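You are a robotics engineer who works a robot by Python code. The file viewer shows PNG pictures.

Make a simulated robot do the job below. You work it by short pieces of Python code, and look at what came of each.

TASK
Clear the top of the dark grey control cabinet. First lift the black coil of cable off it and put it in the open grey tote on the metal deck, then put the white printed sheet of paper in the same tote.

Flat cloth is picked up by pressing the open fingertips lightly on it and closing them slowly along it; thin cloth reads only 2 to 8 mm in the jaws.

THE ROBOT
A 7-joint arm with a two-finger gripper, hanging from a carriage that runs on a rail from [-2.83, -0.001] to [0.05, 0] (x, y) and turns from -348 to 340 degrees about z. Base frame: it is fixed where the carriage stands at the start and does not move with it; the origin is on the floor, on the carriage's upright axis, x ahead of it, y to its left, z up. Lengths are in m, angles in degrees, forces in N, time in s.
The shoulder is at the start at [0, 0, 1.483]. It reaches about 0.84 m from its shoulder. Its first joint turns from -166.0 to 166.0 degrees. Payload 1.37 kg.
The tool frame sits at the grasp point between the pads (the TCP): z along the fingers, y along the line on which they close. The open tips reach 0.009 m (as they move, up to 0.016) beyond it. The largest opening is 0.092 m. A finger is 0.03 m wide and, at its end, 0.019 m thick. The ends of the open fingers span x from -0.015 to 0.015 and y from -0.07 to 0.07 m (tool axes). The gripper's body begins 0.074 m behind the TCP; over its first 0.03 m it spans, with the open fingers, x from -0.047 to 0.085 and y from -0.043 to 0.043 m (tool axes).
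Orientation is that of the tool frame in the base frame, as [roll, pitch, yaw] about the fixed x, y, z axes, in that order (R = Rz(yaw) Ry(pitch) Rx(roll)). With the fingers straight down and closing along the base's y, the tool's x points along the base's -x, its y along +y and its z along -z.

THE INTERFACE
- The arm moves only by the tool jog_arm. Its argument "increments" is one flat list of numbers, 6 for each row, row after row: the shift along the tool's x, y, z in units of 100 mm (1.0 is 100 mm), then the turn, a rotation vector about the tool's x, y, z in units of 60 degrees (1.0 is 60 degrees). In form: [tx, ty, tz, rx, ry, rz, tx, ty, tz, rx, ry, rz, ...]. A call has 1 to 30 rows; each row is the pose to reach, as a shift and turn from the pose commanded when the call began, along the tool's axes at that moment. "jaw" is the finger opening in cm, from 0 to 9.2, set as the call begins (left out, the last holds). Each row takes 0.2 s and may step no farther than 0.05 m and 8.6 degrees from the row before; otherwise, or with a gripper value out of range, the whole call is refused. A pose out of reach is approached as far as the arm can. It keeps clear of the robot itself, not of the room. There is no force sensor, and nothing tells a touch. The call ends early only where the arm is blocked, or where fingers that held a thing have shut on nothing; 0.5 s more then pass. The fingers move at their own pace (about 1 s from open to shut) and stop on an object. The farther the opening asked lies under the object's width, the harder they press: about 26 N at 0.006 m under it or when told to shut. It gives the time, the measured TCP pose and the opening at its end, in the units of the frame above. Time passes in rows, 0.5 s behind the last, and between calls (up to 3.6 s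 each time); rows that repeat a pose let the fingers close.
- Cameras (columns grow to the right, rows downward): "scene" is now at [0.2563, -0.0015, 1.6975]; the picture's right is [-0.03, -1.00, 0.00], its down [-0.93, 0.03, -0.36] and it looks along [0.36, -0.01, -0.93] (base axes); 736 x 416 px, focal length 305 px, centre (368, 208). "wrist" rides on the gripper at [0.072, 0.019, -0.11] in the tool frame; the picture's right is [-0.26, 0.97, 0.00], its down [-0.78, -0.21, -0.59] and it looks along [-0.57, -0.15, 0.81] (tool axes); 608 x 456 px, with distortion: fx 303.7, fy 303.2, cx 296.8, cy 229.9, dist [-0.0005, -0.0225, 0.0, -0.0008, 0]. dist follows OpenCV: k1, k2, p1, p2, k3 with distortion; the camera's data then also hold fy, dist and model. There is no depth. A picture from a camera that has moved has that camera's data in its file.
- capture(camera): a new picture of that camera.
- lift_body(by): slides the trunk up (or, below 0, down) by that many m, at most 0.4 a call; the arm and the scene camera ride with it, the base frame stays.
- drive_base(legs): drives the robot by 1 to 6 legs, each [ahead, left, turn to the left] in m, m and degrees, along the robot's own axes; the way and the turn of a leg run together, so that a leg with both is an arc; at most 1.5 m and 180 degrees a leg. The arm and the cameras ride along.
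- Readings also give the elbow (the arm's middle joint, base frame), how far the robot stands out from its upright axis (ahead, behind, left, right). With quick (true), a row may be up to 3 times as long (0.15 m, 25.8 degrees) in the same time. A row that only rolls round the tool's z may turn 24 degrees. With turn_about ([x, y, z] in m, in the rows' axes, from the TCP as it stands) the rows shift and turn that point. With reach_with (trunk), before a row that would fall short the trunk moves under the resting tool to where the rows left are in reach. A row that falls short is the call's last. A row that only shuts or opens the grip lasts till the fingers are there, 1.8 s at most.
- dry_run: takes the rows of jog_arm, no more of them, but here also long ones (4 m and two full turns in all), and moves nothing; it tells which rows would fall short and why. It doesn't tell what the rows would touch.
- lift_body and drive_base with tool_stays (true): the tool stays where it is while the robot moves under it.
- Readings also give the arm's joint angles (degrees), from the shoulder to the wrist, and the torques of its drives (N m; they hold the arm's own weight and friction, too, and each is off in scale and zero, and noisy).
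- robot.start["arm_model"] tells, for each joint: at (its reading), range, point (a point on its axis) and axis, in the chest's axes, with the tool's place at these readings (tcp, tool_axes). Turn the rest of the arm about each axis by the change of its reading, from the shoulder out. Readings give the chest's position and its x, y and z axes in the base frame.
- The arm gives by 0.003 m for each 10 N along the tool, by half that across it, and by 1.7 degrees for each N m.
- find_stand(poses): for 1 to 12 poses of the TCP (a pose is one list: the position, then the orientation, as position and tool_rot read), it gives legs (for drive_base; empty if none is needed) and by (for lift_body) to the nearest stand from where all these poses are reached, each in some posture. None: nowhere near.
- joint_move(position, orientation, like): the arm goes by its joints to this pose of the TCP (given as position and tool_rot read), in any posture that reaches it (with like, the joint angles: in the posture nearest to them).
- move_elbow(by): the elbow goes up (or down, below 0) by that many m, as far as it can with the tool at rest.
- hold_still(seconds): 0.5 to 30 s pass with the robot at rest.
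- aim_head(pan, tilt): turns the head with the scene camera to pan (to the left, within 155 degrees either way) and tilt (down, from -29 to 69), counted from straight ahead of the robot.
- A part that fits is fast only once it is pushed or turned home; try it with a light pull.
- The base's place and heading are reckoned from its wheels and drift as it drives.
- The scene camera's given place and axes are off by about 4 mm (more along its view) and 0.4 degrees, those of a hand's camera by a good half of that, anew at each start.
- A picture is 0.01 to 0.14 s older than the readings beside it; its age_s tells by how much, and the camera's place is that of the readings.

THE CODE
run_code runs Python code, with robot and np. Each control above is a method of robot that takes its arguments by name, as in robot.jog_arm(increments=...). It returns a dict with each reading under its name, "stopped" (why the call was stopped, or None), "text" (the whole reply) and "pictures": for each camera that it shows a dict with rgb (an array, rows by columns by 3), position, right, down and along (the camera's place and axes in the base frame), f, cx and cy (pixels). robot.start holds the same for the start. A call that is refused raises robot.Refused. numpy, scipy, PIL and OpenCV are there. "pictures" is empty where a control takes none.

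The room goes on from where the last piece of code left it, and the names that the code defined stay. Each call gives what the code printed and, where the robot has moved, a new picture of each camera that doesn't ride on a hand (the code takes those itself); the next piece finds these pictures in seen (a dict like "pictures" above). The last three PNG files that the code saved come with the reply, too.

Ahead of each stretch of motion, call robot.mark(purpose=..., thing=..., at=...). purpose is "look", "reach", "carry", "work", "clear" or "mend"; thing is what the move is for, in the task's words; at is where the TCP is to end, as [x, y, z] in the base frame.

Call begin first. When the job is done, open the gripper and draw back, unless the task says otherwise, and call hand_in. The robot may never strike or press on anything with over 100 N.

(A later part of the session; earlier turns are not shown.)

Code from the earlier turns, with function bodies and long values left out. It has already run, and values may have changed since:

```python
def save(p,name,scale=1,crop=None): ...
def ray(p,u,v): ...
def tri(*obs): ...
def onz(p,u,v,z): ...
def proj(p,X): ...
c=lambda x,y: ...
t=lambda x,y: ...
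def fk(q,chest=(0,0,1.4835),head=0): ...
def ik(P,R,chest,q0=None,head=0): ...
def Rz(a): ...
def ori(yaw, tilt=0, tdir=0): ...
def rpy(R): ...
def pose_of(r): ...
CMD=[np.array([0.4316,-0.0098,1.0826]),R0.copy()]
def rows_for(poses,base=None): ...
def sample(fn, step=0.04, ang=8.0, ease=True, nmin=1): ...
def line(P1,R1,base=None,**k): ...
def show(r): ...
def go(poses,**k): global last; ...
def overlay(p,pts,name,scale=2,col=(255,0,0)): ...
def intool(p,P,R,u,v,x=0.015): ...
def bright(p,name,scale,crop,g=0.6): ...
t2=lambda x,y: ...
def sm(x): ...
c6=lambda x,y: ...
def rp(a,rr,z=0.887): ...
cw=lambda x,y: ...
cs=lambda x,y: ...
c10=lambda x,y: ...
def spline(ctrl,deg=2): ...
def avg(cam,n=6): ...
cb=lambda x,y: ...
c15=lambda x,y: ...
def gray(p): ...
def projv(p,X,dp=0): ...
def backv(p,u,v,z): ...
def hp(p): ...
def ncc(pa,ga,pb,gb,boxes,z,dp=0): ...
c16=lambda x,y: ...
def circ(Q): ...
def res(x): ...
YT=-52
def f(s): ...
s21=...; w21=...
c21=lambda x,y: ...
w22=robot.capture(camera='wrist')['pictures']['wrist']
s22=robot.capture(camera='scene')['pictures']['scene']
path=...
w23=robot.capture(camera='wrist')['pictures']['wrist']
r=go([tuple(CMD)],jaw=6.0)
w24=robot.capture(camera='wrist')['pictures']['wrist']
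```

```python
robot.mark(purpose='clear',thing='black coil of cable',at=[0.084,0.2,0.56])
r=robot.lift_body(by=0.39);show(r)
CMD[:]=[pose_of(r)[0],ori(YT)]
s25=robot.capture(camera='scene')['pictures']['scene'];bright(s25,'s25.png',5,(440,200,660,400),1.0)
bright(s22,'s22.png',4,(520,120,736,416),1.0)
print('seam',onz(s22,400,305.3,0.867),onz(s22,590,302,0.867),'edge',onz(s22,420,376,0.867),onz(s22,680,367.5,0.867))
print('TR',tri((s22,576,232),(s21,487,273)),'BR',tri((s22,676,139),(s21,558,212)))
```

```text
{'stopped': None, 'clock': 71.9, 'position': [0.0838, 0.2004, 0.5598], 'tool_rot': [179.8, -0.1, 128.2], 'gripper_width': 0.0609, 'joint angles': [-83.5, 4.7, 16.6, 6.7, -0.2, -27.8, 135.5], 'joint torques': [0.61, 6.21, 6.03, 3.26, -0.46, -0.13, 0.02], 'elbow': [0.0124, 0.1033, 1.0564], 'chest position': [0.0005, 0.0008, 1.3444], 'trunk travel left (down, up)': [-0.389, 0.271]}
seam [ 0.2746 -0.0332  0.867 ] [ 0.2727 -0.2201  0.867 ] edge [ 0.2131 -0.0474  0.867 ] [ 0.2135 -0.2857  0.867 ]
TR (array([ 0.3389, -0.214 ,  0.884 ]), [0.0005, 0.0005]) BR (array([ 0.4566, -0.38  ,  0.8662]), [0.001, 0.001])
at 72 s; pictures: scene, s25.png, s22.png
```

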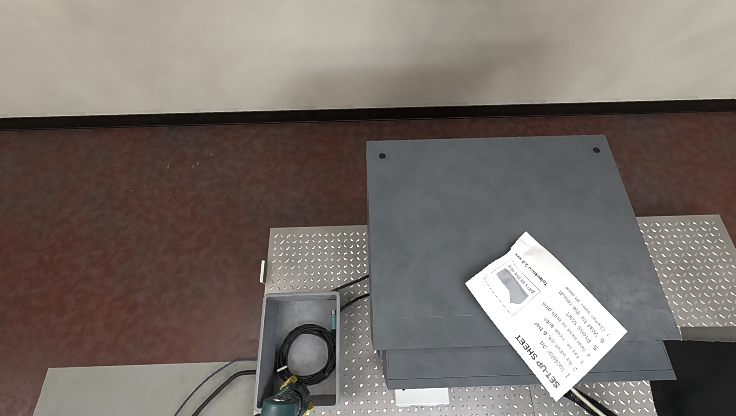

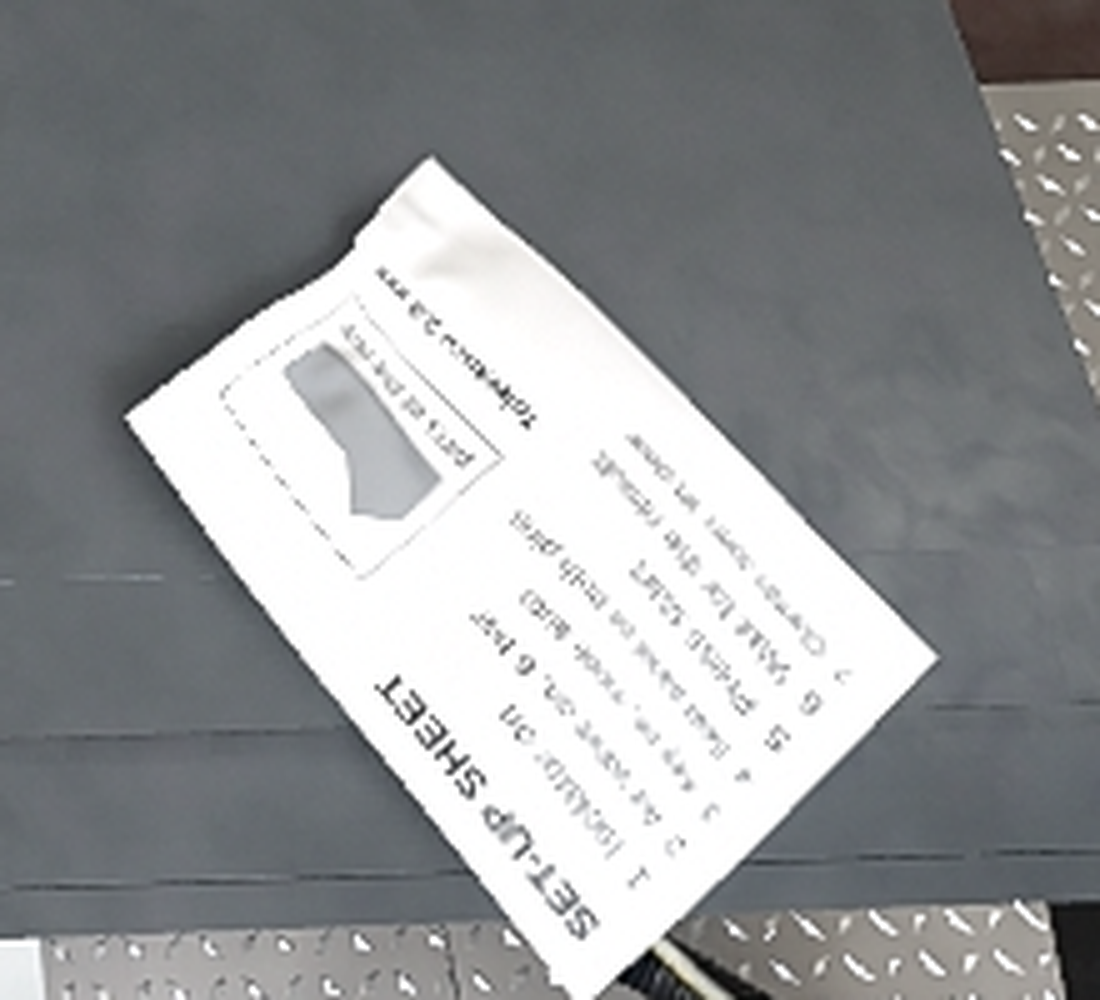

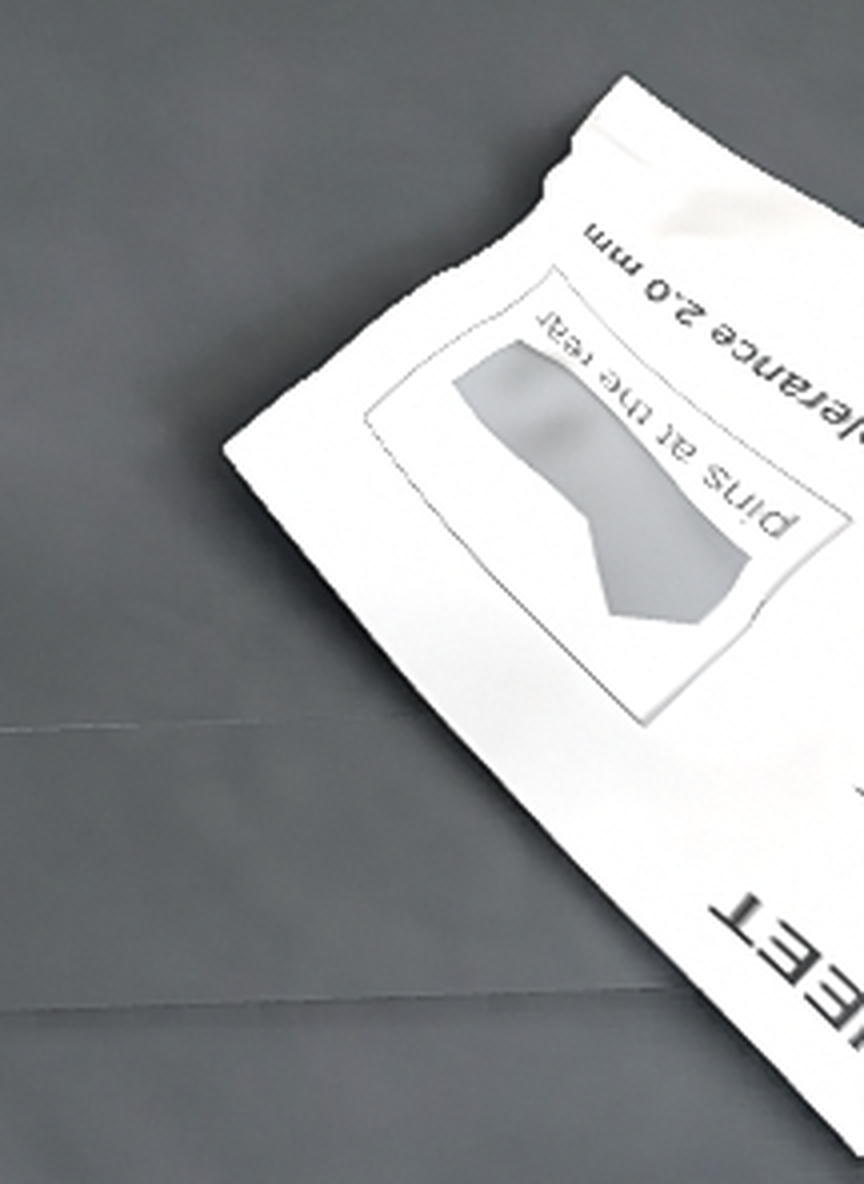

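```python
c25=lambda x,y:(440+x/5,200+y/5)
TR=onz(s25,*c25(123,417),0.882);BR=onz(s25,*c25(431,155),0.868);BL=onz(s25,*c25(939,657),0.868);TL=onz(s25,556.5,402,0.866)
PC=(TR+BR+BL+TL)/4;ax=(TR+BR-BL-TL)[:2];ang=np.degrees(np.arctan2(ax[1],ax[0]));ax=np.r_[ax/np.linalg.norm(ax),0]
print(TR,BR,BL,TL,PC,ang)
GP=PC+0.04*ax;GP[2]=0.8765;YP=ang-180;RP=ori(YP);print(GP,YP)
Pa=CMD[0].copy()
sp=spline([Pa,[0.2,0.25,0.76],[0.40,0.22,0.96],[0.48,-0.08,0.965],GP+[0.01,0.01,0.08],GP+[0,0,0.012]])
def f(s):
    h=np.clip(s/0.85,0,1);return sp(s),ori(YT+(YP-YT)*h**1.5)
path=sample(f,step=0.046,ang=8)+[(GP+[0,0,d],RP) for d in (0.005,0.002,0)]
print(len(path),robot.dry_run(increments=rows_for(path[:30]))['text'])
q=r['joint angles']
for P,R in path[::2]:
    k=ik(P,R,(0,0,1.347),q);q=k[0];print(P.round(3),k[0],k[1],k[3][3])
```

```text
[ 0.3378 -0.2136  0.882 ] [ 0.4563 -0.3805  0.868 ] [ 0.232  -0.5465  0.868 ] [ 0.1089 -0.3659  0.866 ] [ 0.28375  -0.376625  0.871   ] 35.08186129041938
[ 0.31648327 -0.35363515  0.8765    ] -144.9181387095806
29 every row is in reach
[0.095 0.205 0.579] [-80.7  -3.   29.1   6.1  -0.  -32.2 132.8] 0.0 [0.015 0.091 1.067]
[0.141 0.221 0.654] [-70.8 -22.3  56.7  14.8  -0.  -49.2 124.6] 0.0 [0.019 0.055 1.094]
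[0.191 0.233 0.728] [-62.3 -29.2  71.3  19.8  -0.  -61.9 119.1] 0.0 [0.025 0.048 1.119]
[0.245 0.238 0.799] [-54.4 -28.9  80.2  21.8  -0.  -73.1 115.7] 0.0 [0.04  0.055 1.14 ]
[0.305 0.234 0.865] [-46.5 -22.   83.9  20.8  -0.  -82.7 113.9] 0.0 [0.066 0.069 1.16 ]
[0.367 0.204 0.922] [-37.3 -12.8  84.4  18.6  -0.  -90.2 113.4] 0.0 [0.099 0.075 1.179]
[0.416 0.138 0.955] [-26.3  -7.   84.1  17.1  -0.  -94.2 112.4] 0.0 [0.126 0.062 1.192]
[0.444 0.053 0.963] [-14.6  -3.5  82.4  16.   -0.  -94.9 110.3] 0.0 [0.145 0.038 1.196]
[ 0.454 -0.036  0.963] [ -3.1  -0.6  80.3  15.   -0.  -94.7 108.9] 0.0 [0.158 0.009 1.198]
[ 0.441 -0.124  0.963] [  8.2   0.5  79.4  14.6  -0.  -94.4 108.7] 0.0 [ 0.159 -0.023  1.198]
[ 0.406 -0.207  0.961] [ 19.4  -0.4  79.8  14.8  -0.  -94.3 108.9] 0.0 [ 0.15  -0.053  1.197]
[ 0.361 -0.284  0.952] [ 30.6   1.   77.7  14.2  -0.  -92.9 111. ] 0.0 [ 0.14  -0.083  1.195]
[ 0.322 -0.347  0.909] [ 39.8   7.8  67.   11.5  -0.  -86.3 105.1] 0.0 [ 0.139 -0.116  1.186]
[ 0.316 -0.354  0.882] [ 40.9  10.3  61.6  10.4  -0.  -82.3 104.1] 0.0 [ 0.141 -0.122  1.178]
[ 0.316 -0.354  0.876] [ 40.9  10.7  60.6  10.2  -0.  -81.5 104.1] 0.0 [ 0.142 -0.123  1.177]
at 72 s; pictures: scene
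```

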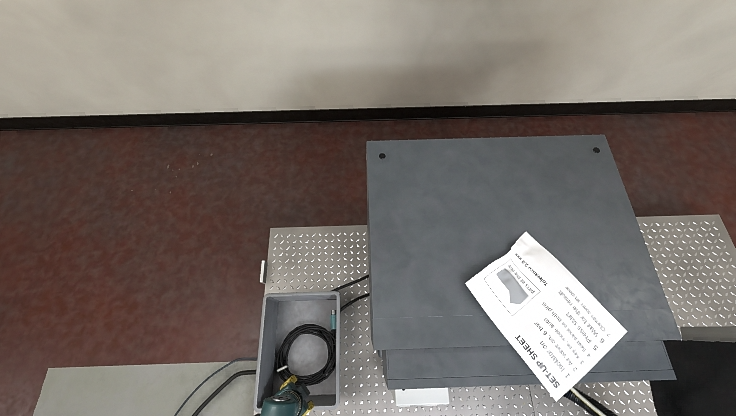

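```python
GP[2]=0.879
sp=spline([Pa,[0.2,0.25,0.76],[0.40,0.22,0.96],[0.48,-0.08,0.965],GP+[0.01,0.01,0.08],GP+[0,0,0.012]])
path=sample(f,step=0.046,ang=8)+[(GP+[0,0,d],RP) for d in (0.005,0.002,0)]
robot.mark(purpose='reach',thing='white printed sheet of paper',at=GP.tolist())
r=go(path,jaw=8.0)
w26=robot.capture(camera='wrist')['pictures']['wrist'];bright(w26,'w26.png',2,None,1.2)
```

```text
{'stopped': None, 'clock': 78.7, 'position': [0.3169, -0.3544, 0.8791], 'tool_rot': [179.8, -0.1, 35.1], 'gripper_width': 0.0804, 'joint angles': [40.9, 10.1, 52.3, 24.6, 0.1, -86.8, 104.1], 'joint torques': [0.79, 14.21, 12.05, 6.98, -0.95, -0.12, 0.0], 'elbow': [0.1406, -0.1218, 1.1531], 'chest position': [-0.0004, -0.0003, 1.3485], 'trunk travel left (down, up)': [-0.383, 0.277]}
at 79 s; pictures: scene, w26.png
```

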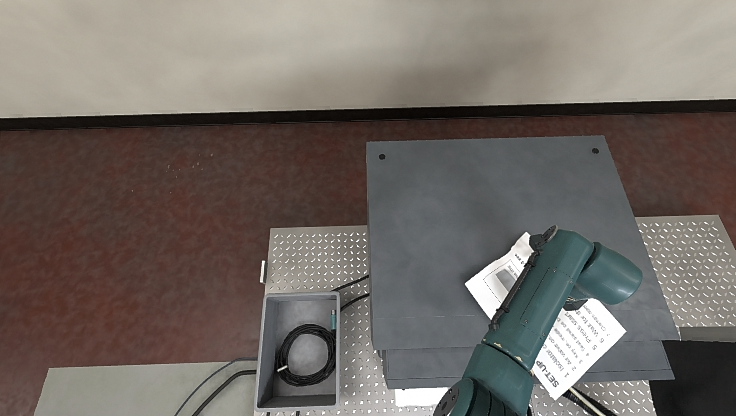

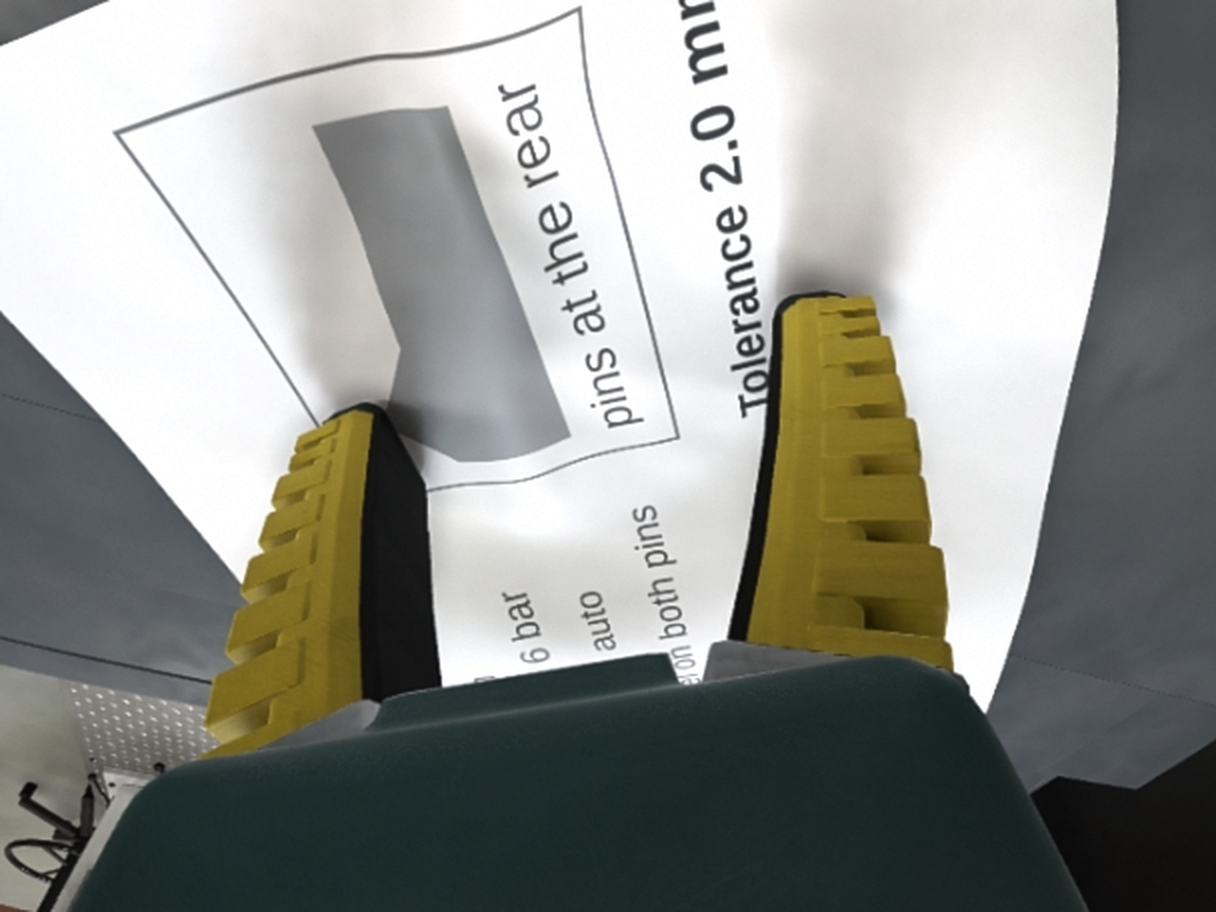

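```python
def at(z): return (np.r_[GP[:2],z],RP)
r=go([at(0.8775)])
r=go([at(0.878)],jaw=6.5)
r=go([at(0.8785)],jaw=5.0)
w27=robot.capture(camera='wrist')['pictures']['wrist'];bright(w27,'w27.png',2,None,1.2)
```

```text
{'stopped': None, 'clock': 79.2, 'position': [0.3171, -0.3545, 0.8789], 'tool_rot': [179.9, -0.1, 35.1], 'gripper_width': 0.0809, 'joint angles': [40.8, 10.1, 52.2, 24.5, 0.1, -86.8, 104.2], 'joint torques': [-0.05, 12.17, 11.29, 6.81, -0.67, 0.09, 0.07], 'elbow': [0.1362, -0.1182, 1.1516], 'chest position': [-0.0003, -0.0005, 1.3485], 'trunk travel left (down, up)': [-0.386, 0.274]}
{'stopped': None, 'clock': 80.0, 'position': [0.3178, -0.3537, 0.8801], 'tool_rot': [179.9, 0.0, 35.2], 'gripper_width': 0.066, 'joint angles': [40.8, 10.2, 52.3, 24.5, 0.0, -87.1, 104.2], 'joint torques': [0.47, 11.89, 10.33, 6.12, -0.56, 0.08, 0.01], 'elbow': [0.1382, -0.1191, 1.1579], 'chest position': [-0.0003, -0.0005, 1.3485], 'trunk travel left (down, up)': [-0.386, 0.274]}
{'stopped': None, 'clock': 80.8, 'position': [0.3168, -0.3548, 0.8822], 'tool_rot': [179.8, -0.1, 35.2], 'gripper_width': 0.0504, 'joint angles': [40.9, 10.1, 52.5, 24.7, 0.0, -87.1, 104.1], 'joint torques': [1.13, 10.63, 9.78, 5.88, -0.73, 0.1, 0.0], 'elbow': [0.1369, -0.1209, 1.1508], 'chest position': [-0.0001, -0.0004, 1.3485], 'trunk travel left (down, up)': [-0.386, 0.274]}
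at 81 s; pictures: scene, w27.png
```

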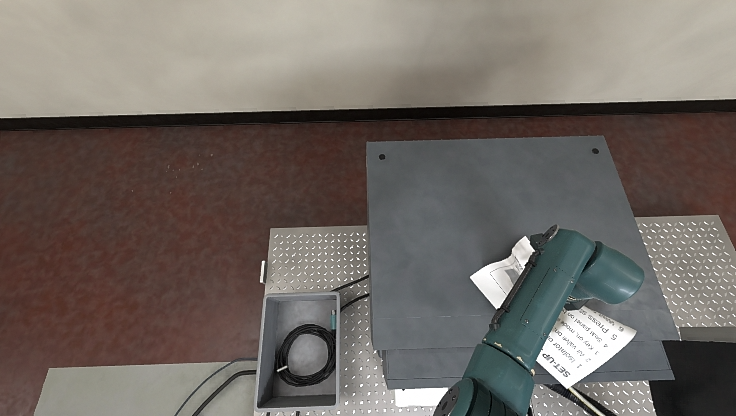

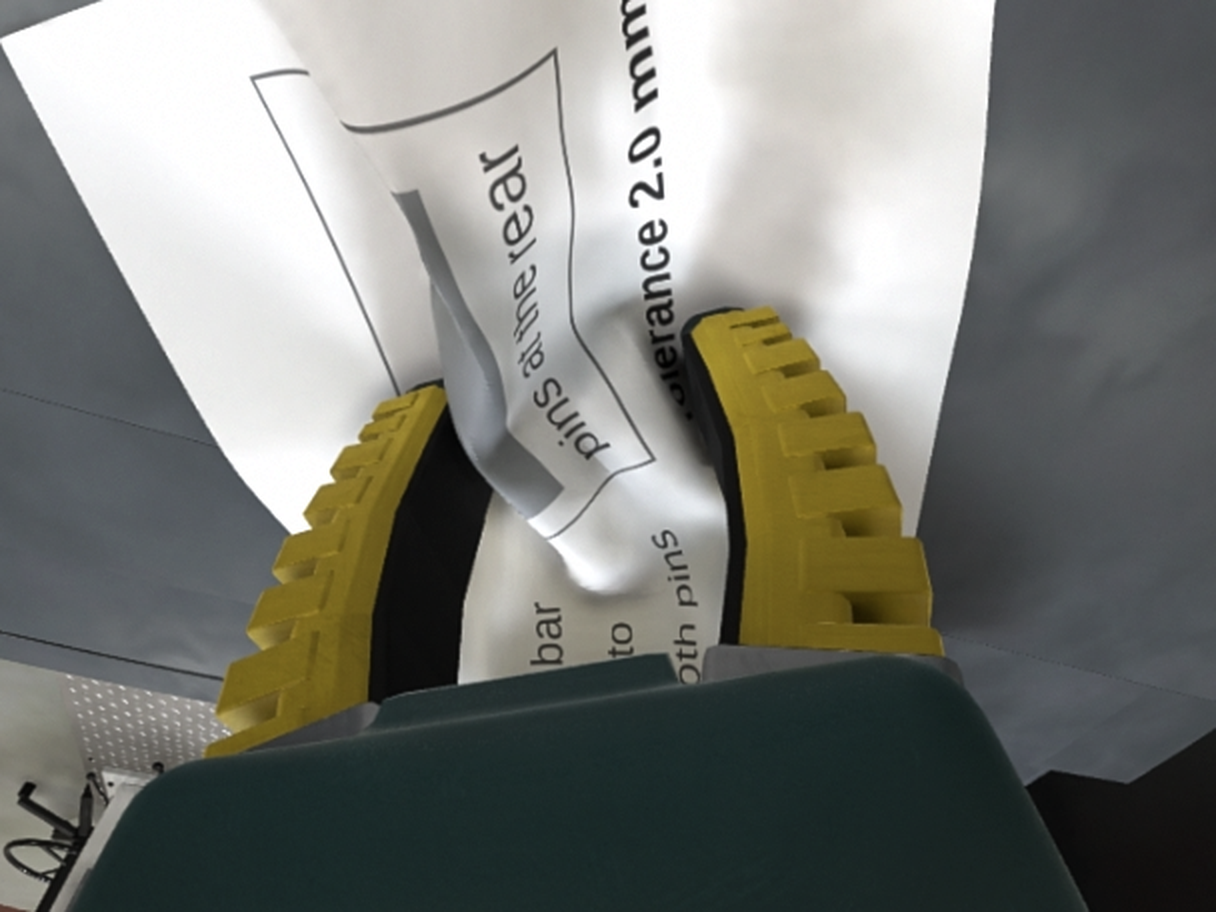

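```python
r=go([at(0.8785)],jaw=3.3)
r=go([at(0.878)],jaw=1.7)
r=go([at(0.878)],jaw=0)
w28=robot.capture(camera='wrist')['pictures']['wrist'];bright(w28,'w28.png',2,None,1.2)
```

```text
{'stopped': None, 'clock': 81.8, 'position': [0.3166, -0.3547, 0.8818], 'tool_rot': [179.6, 0.0, 35.1], 'gripper_width': 0.0326, 'joint angles': [40.8, 9.6, 52.7, 25.0, -0.1, -87.0, 104.1], 'joint torques': [0.76, 10.93, 9.73, 5.72, -0.58, -0.08, 0.01], 'elbow': [0.1368, -0.1181, 1.1515], 'chest position': [-0.0002, -0.0005, 1.3485], 'trunk travel left (down, up)': [-0.386, 0.274]}
{'stopped': None, 'clock': 82.7, 'position': [0.3182, -0.3537, 0.8796], 'tool_rot': [179.7, 0.1, 35.1], 'gripper_width': 0.018, 'joint angles': [40.8, 10.2, 52.3, 24.6, -0.2, -86.9, 104.2], 'joint torques': [0.23, 11.52, 10.4, 6.36, -0.8, 0.06, 0.05], 'elbow': [0.1403, -0.123, 1.1555], 'chest position': [-0.0003, -0.0005, 1.3484], 'trunk travel left (down, up)': [-0.386, 0.274]}
{'stopped': None, 'clock': 87.9, 'position': [0.3165, -0.3537, 0.8796], 'tool_rot': [-179.9, -0.1, 35.1], 'gripper_width': 0.003, 'joint angles': [40.9, 10.2, 52.1, 24.5, 0.1, -86.8, 104.0], 'joint torques': [0.82, 13.07, 11.47, 6.81, -0.85, -0.01, -0.01], 'elbow': [0.1403, -0.123, 1.1555], 'chest position': [-0.0003, -0.0004, 1.3485], 'trunk travel left (down, up)': [-0.386, 0.274]}
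at 88 s; pictures: scene, w28.png
```

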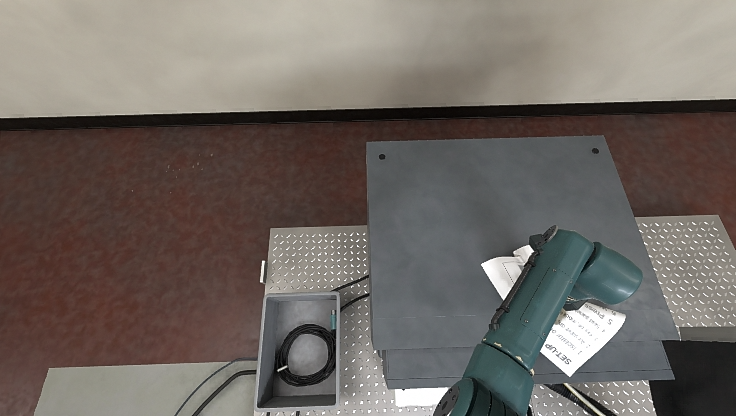

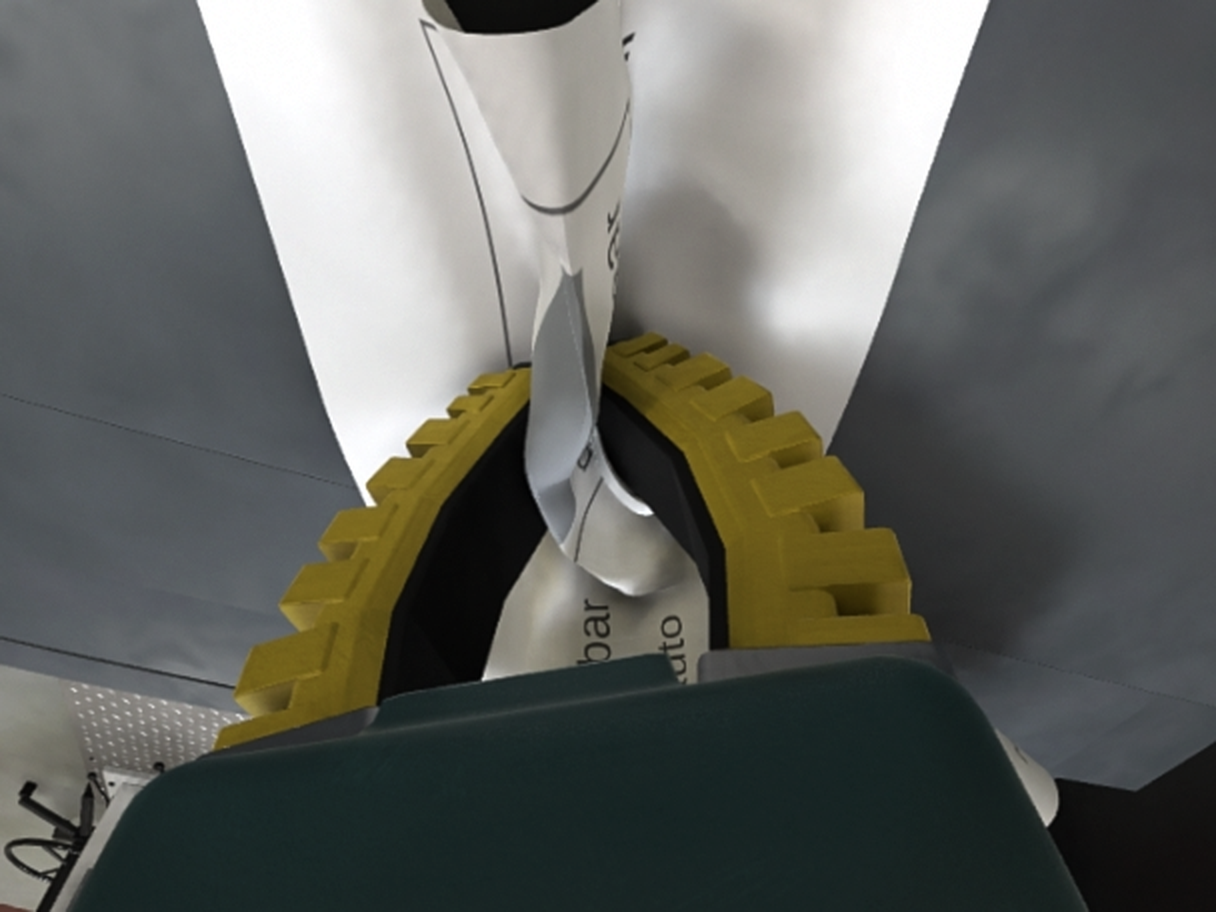

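```python
robot.mark(purpose='carry',thing='white printed sheet of paper',at=[0.15,0.257,0.215])
Pa=CMD[0].copy()
sp=spline([Pa,Pa+[0,0,0.10],[0.39,-0.27,0.99]])
def f(s): return sp(s),ori(YP+16*s**2.5)
r=go([(Pa+[0,0,0.006],RP)]+sample(lambda s:f(0.03+0.97*s),step=0.028))
w29=robot.capture(camera='wrist')['pictures']['wrist'];bright(w29,'w29.png',2,None,1.1)
```

```text
{'stopped': None, 'clock': 90.2, 'position': [0.3906, -0.2702, 0.9895], 'tool_rot': [180.0, 0.0, 51.1], 'gripper_width': 0.0022, 'joint angles': [27.3, 7.2, 65.5, 30.5, 0.0, -103.1, 101.6], 'joint torques': [0.39, 14.4, 13.1, 7.7, -0.88, -0.17, 0.04], 'elbow': [0.1582, -0.0814, 1.1809], 'chest position': [-0.0005, -0.0003, 1.3485], 'trunk travel left (down, up)': [-0.386, 0.274]}
at 90 s; pictures: scene, w29.png
```

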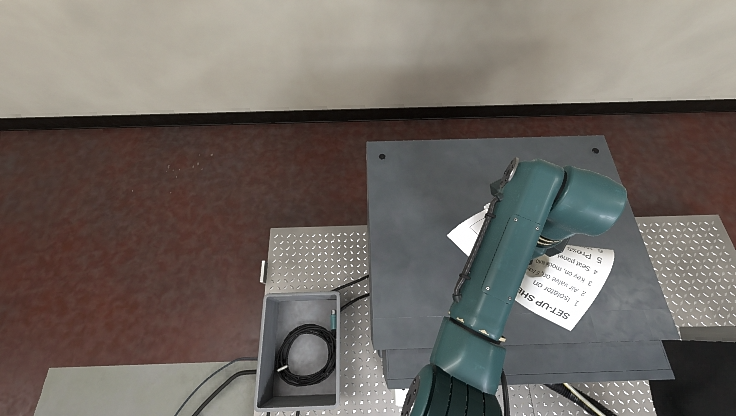

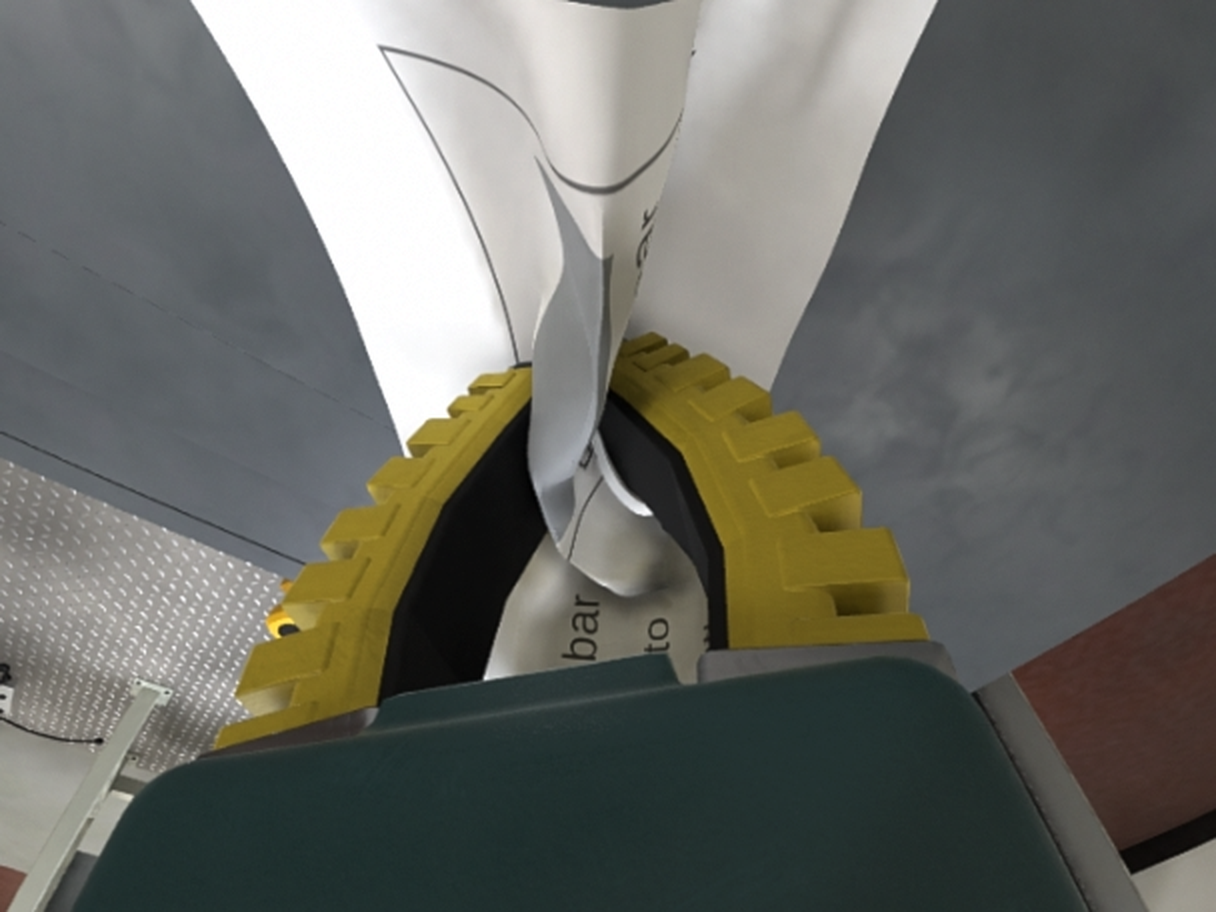

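```python
Pa=CMD[0].copy();yaw0=YP+16;T2=np.array([0.148,0.257,0.645])
sp=spline([Pa,[0.49,-0.02,0.995],[0.38,0.29,0.99],[0.2,0.27,0.77],T2])
def f(s):
    h=np.clip(s/0.62,0,1);return sp(s),ori(yaw0+(0-yaw0)*h)
path=sample(f,step=0.04,ang=8)
d=robot.dry_run(increments=rows_for(path))['text'];print(len(path),d)
if d.startswith('every'):
    r=go(path)
    w30=robot.capture(camera='wrist')['pictures']['wrist'];bright(w30,'w30.png',2,None,1.0)
    s30=robot.capture(camera='scene')['pictures']['scene'];bright(s30,'s30.png',6,(210,260,390,416),1.0)
```

```text
27 every row is in reach
{'stopped': None, 'clock': 96.1, 'position': [0.1481, 0.2584, 0.647], 'tool_rot': [-179.9, 0.1, -180.0], 'gripper_width': 0.0022, 'joint angles': [-72.1, -8.9, 36.4, 25.6, -0.1, -53.2, 72.2], 'joint torques': [0.03, 7.07, 8.86, 5.96, -0.69, -0.03, 0.06], 'elbow': [0.0277, 0.0736, 1.0686], 'chest position': [0.0002, 0.0004, 1.3477], 'trunk travel left (down, up)': [-0.386, 0.274]}
at 96 s; pictures: scene, w30.png, s30.png
```

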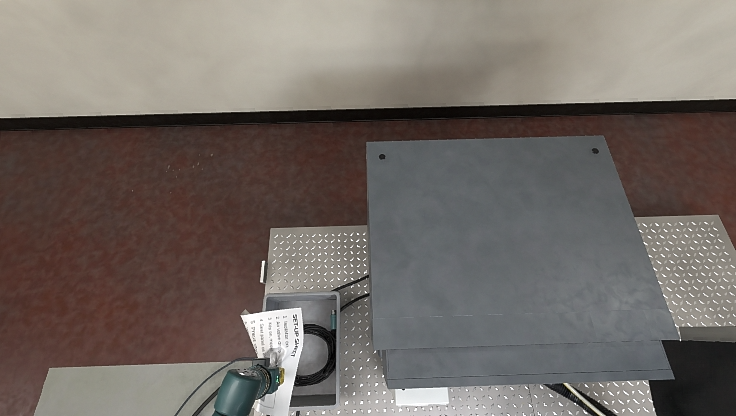

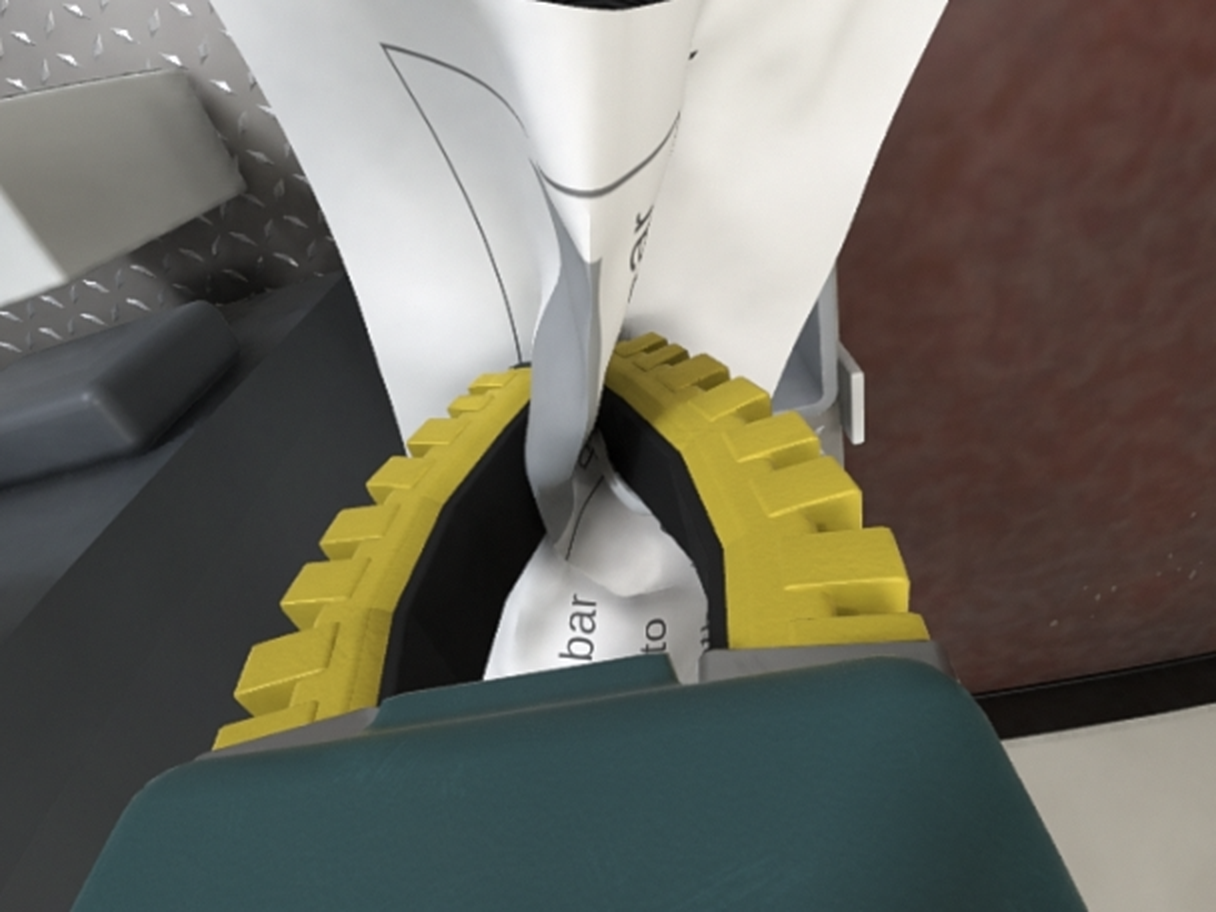

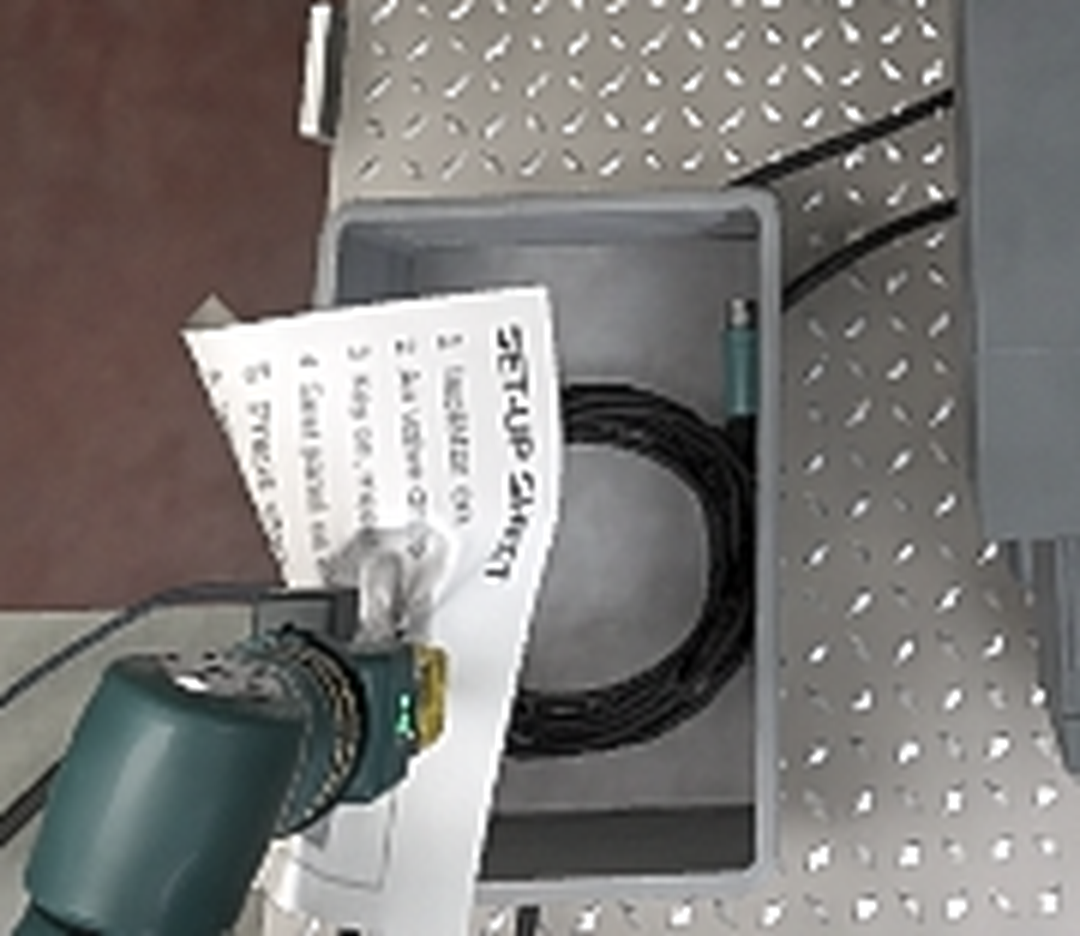

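```python
c30=lambda x,y:(210+x/6,260+y/6)
for z in (0.55,0.6,0.65,0.69): print(z,[onz(s30,*c30(*p),z)[:2] for p in [(547,287),(183,331),(212,294),(565,440),(472,930)]])
for z in (0.58,0.61,0.63): print(z,[onz(w30,u/2,v/2,z)[:2] for u,v in [(212,0),(948,0),(405,450),(775,395)]])
print(robot.dry_run(increments=rows_for([(np.array([0.15,0.257,z]),ori(0)) for z in (0.63,0.615,0.61,0.605,0.60,0.595,0.59)]))['text'])
```

```text
0.55 [array([0.3168, 0.2083]), array([0.3   , 0.3973]), array([0.318 , 0.3843]), array([0.2419, 0.1951]), array([0.0297, 0.2284])]
0.6 [array([0.3138, 0.1979]), array([0.2978, 0.3776]), array([0.315 , 0.3652]), array([0.2426, 0.1854]), array([0.0409, 0.217 ])]
0.65 [array([0.3108, 0.1875]), array([0.2957, 0.3579]), array([0.3119, 0.3462]), array([0.2433, 0.1757]), array([0.0521, 0.2057])]
0.69 [array([0.3084, 0.1793]), array([0.2939, 0.3421]), array([0.3095, 0.3309]), array([0.2439, 0.1679]), array([0.061 , 0.1966])]
0.58 [array([0.0482, 0.1931]), array([0.0939, 0.3601]), array([0.1796, 0.1805]), array([0.1915, 0.3099])]
0.61 [array([0.053 , 0.2076]), array([0.091 , 0.3463]), array([0.1621, 0.1971]), array([0.172 , 0.3046])]
0.63 [array([0.0562, 0.2172]), array([0.089 , 0.3371]), array([0.1505, 0.2082]), array([0.159, 0.301])]
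every row is in reach
at 96 s; pictures: scene
```

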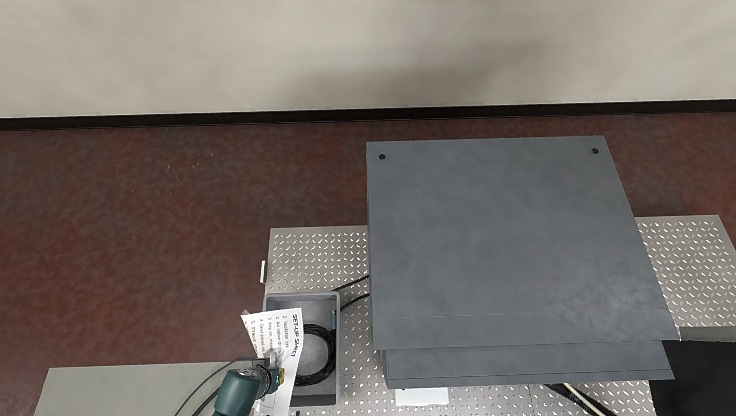

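```python
robot.mark(purpose='carry',thing='white printed sheet of paper',at=[0.158,0.24,0.22])
path=line([0.158,0.24,0.60],ori(0),step=0.025)
r=go(path)
r=robot.lift_body(by=-0.38);show(r)
CMD[:]=[pose_of(r)[0],ori(0)]
w31=robot.capture(camera='wrist')['pictures']['wrist'];bright(w31,'w31.png',2,None,1.0)
s31=robot.capture(camera='scene')['pictures']['scene'];bright(s31,'s31.png',6,(190,260,370,416),1.0)
```

```text
{'stopped': None, 'clock': 97.5, 'position': [0.1575, 0.2402, 0.6004], 'tool_rot': [-179.9, 0.0, -180.0], 'gripper_width': 0.0022, 'joint angles': [-68.9, 7.8, 16.5, 16.4, 0.0, -40.9, 69.1], 'joint torques': [0.41, 8.71, 7.76, 4.63, -0.74, -0.04, 0.05], 'elbow': [0.0417, 0.1105, 1.0675], 'chest position': [0.0002, 0.0005, 1.3477], 'trunk travel left (down, up)': [-0.386, 0.274]}
{'stopped': None, 'clock': 102.5, 'position': [0.1575, 0.2411, 0.2208], 'tool_rot': [180.0, 0.0, -180.0], 'gripper_width': 0.0022, 'joint angles': [-69.0, 8.8, 13.3, 19.2, -0.1, -41.4, 69.1], 'joint torques': [0.54, 8.66, 7.03, 4.33, -0.66, -0.04, 0.0], 'elbow': [0.0405, 0.1081, 0.6861], 'chest position': [0.0001, -0.0002, 0.9725], 'trunk travel left (down, up)': [-0.006, 0.654]}
at 103 s; pictures: scene, w31.png, s31.png
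```

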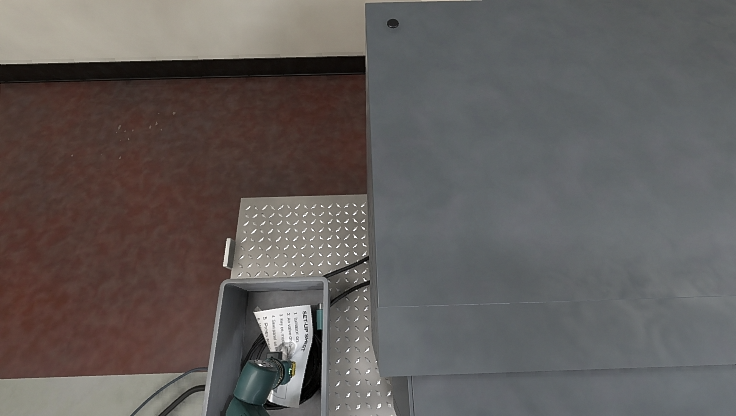

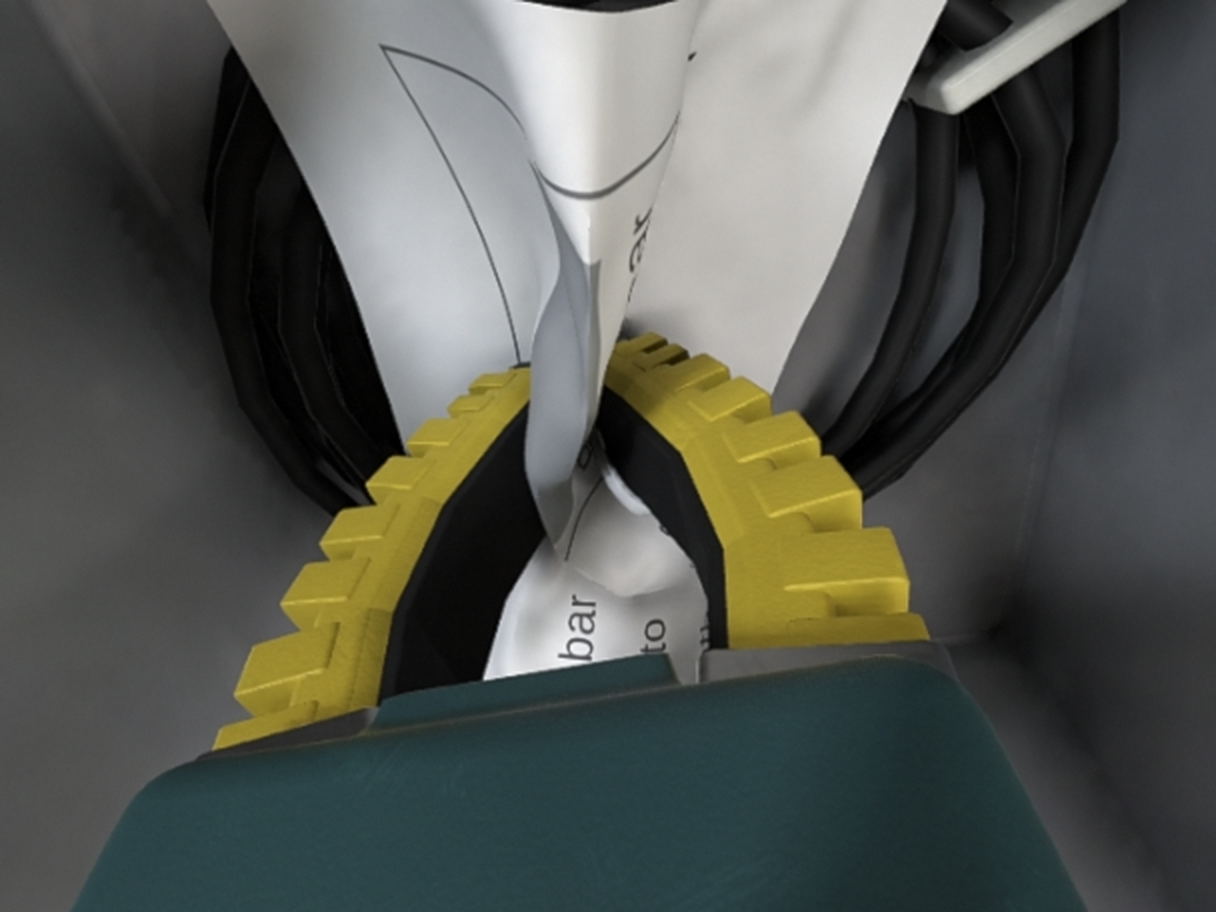

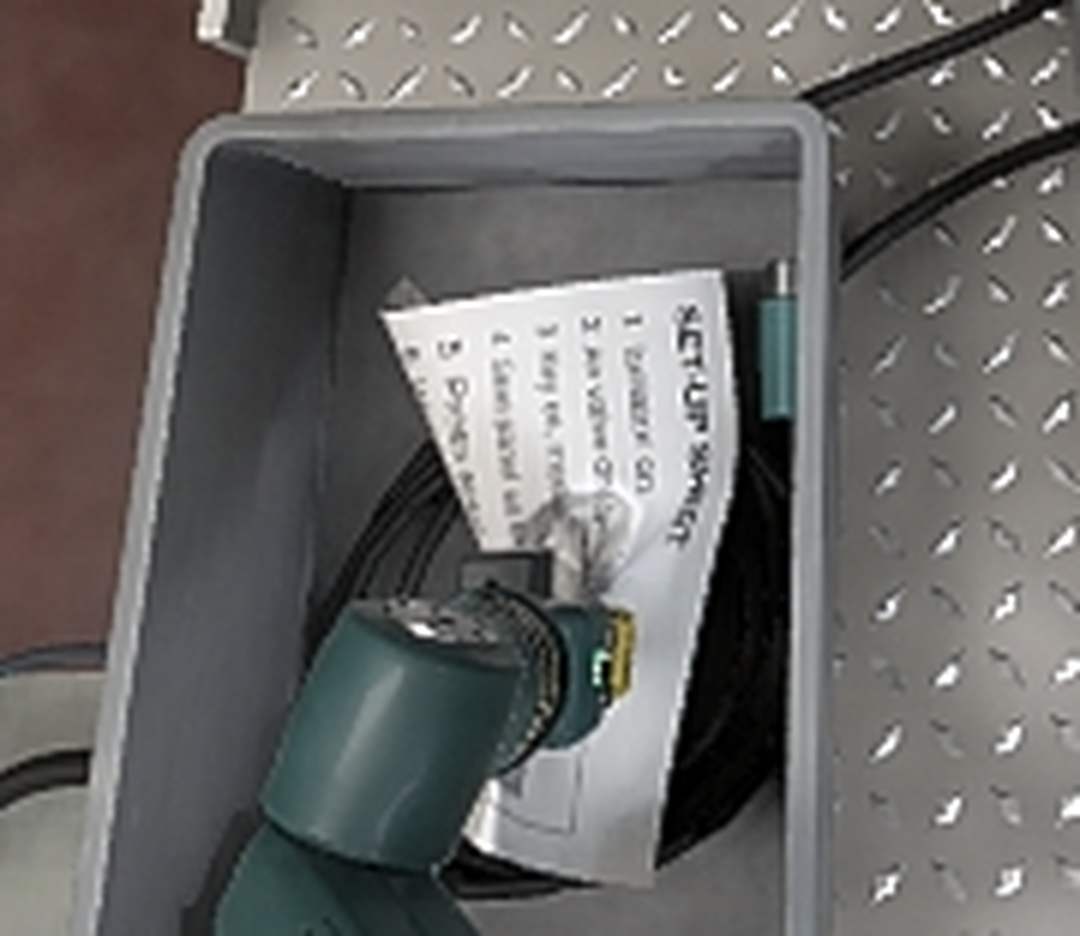

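```python
robot.mark(purpose='clear',thing='white printed sheet of paper',at=[0.158,0.24,0.52])
r=go([tuple(CMD)],jaw=9.0)
w32=robot.capture(camera='wrist')['pictures']['wrist'];bright(w32,'w32.png',2,None,1.0)
s32=robot.capture(camera='scene')['pictures']['scene'];bright(s32,'s32.png',6,(190,260,370,416),1.0)
```

```text
{'stopped': None, 'clock': 103.8, 'position': [0.1571, 0.2407, 0.2204], 'tool_rot': [180.0, 0.0, -180.0], 'gripper_width': 0.0896, 'joint angles': [-69.0, 9.2, 12.9, 19.1, -0.1, -41.1, 69.1], 'joint torques': [0.51, 8.72, 7.2, 4.47, -0.66, -0.11, 0.02], 'elbow': [0.0417, 0.1074, 0.6845], 'chest position': [-0.0, -0.0002, 0.9725], 'trunk travel left (down, up)': [-0.006, 0.654]}
at 104 s; pictures: scene, w32.png, s32.png
```

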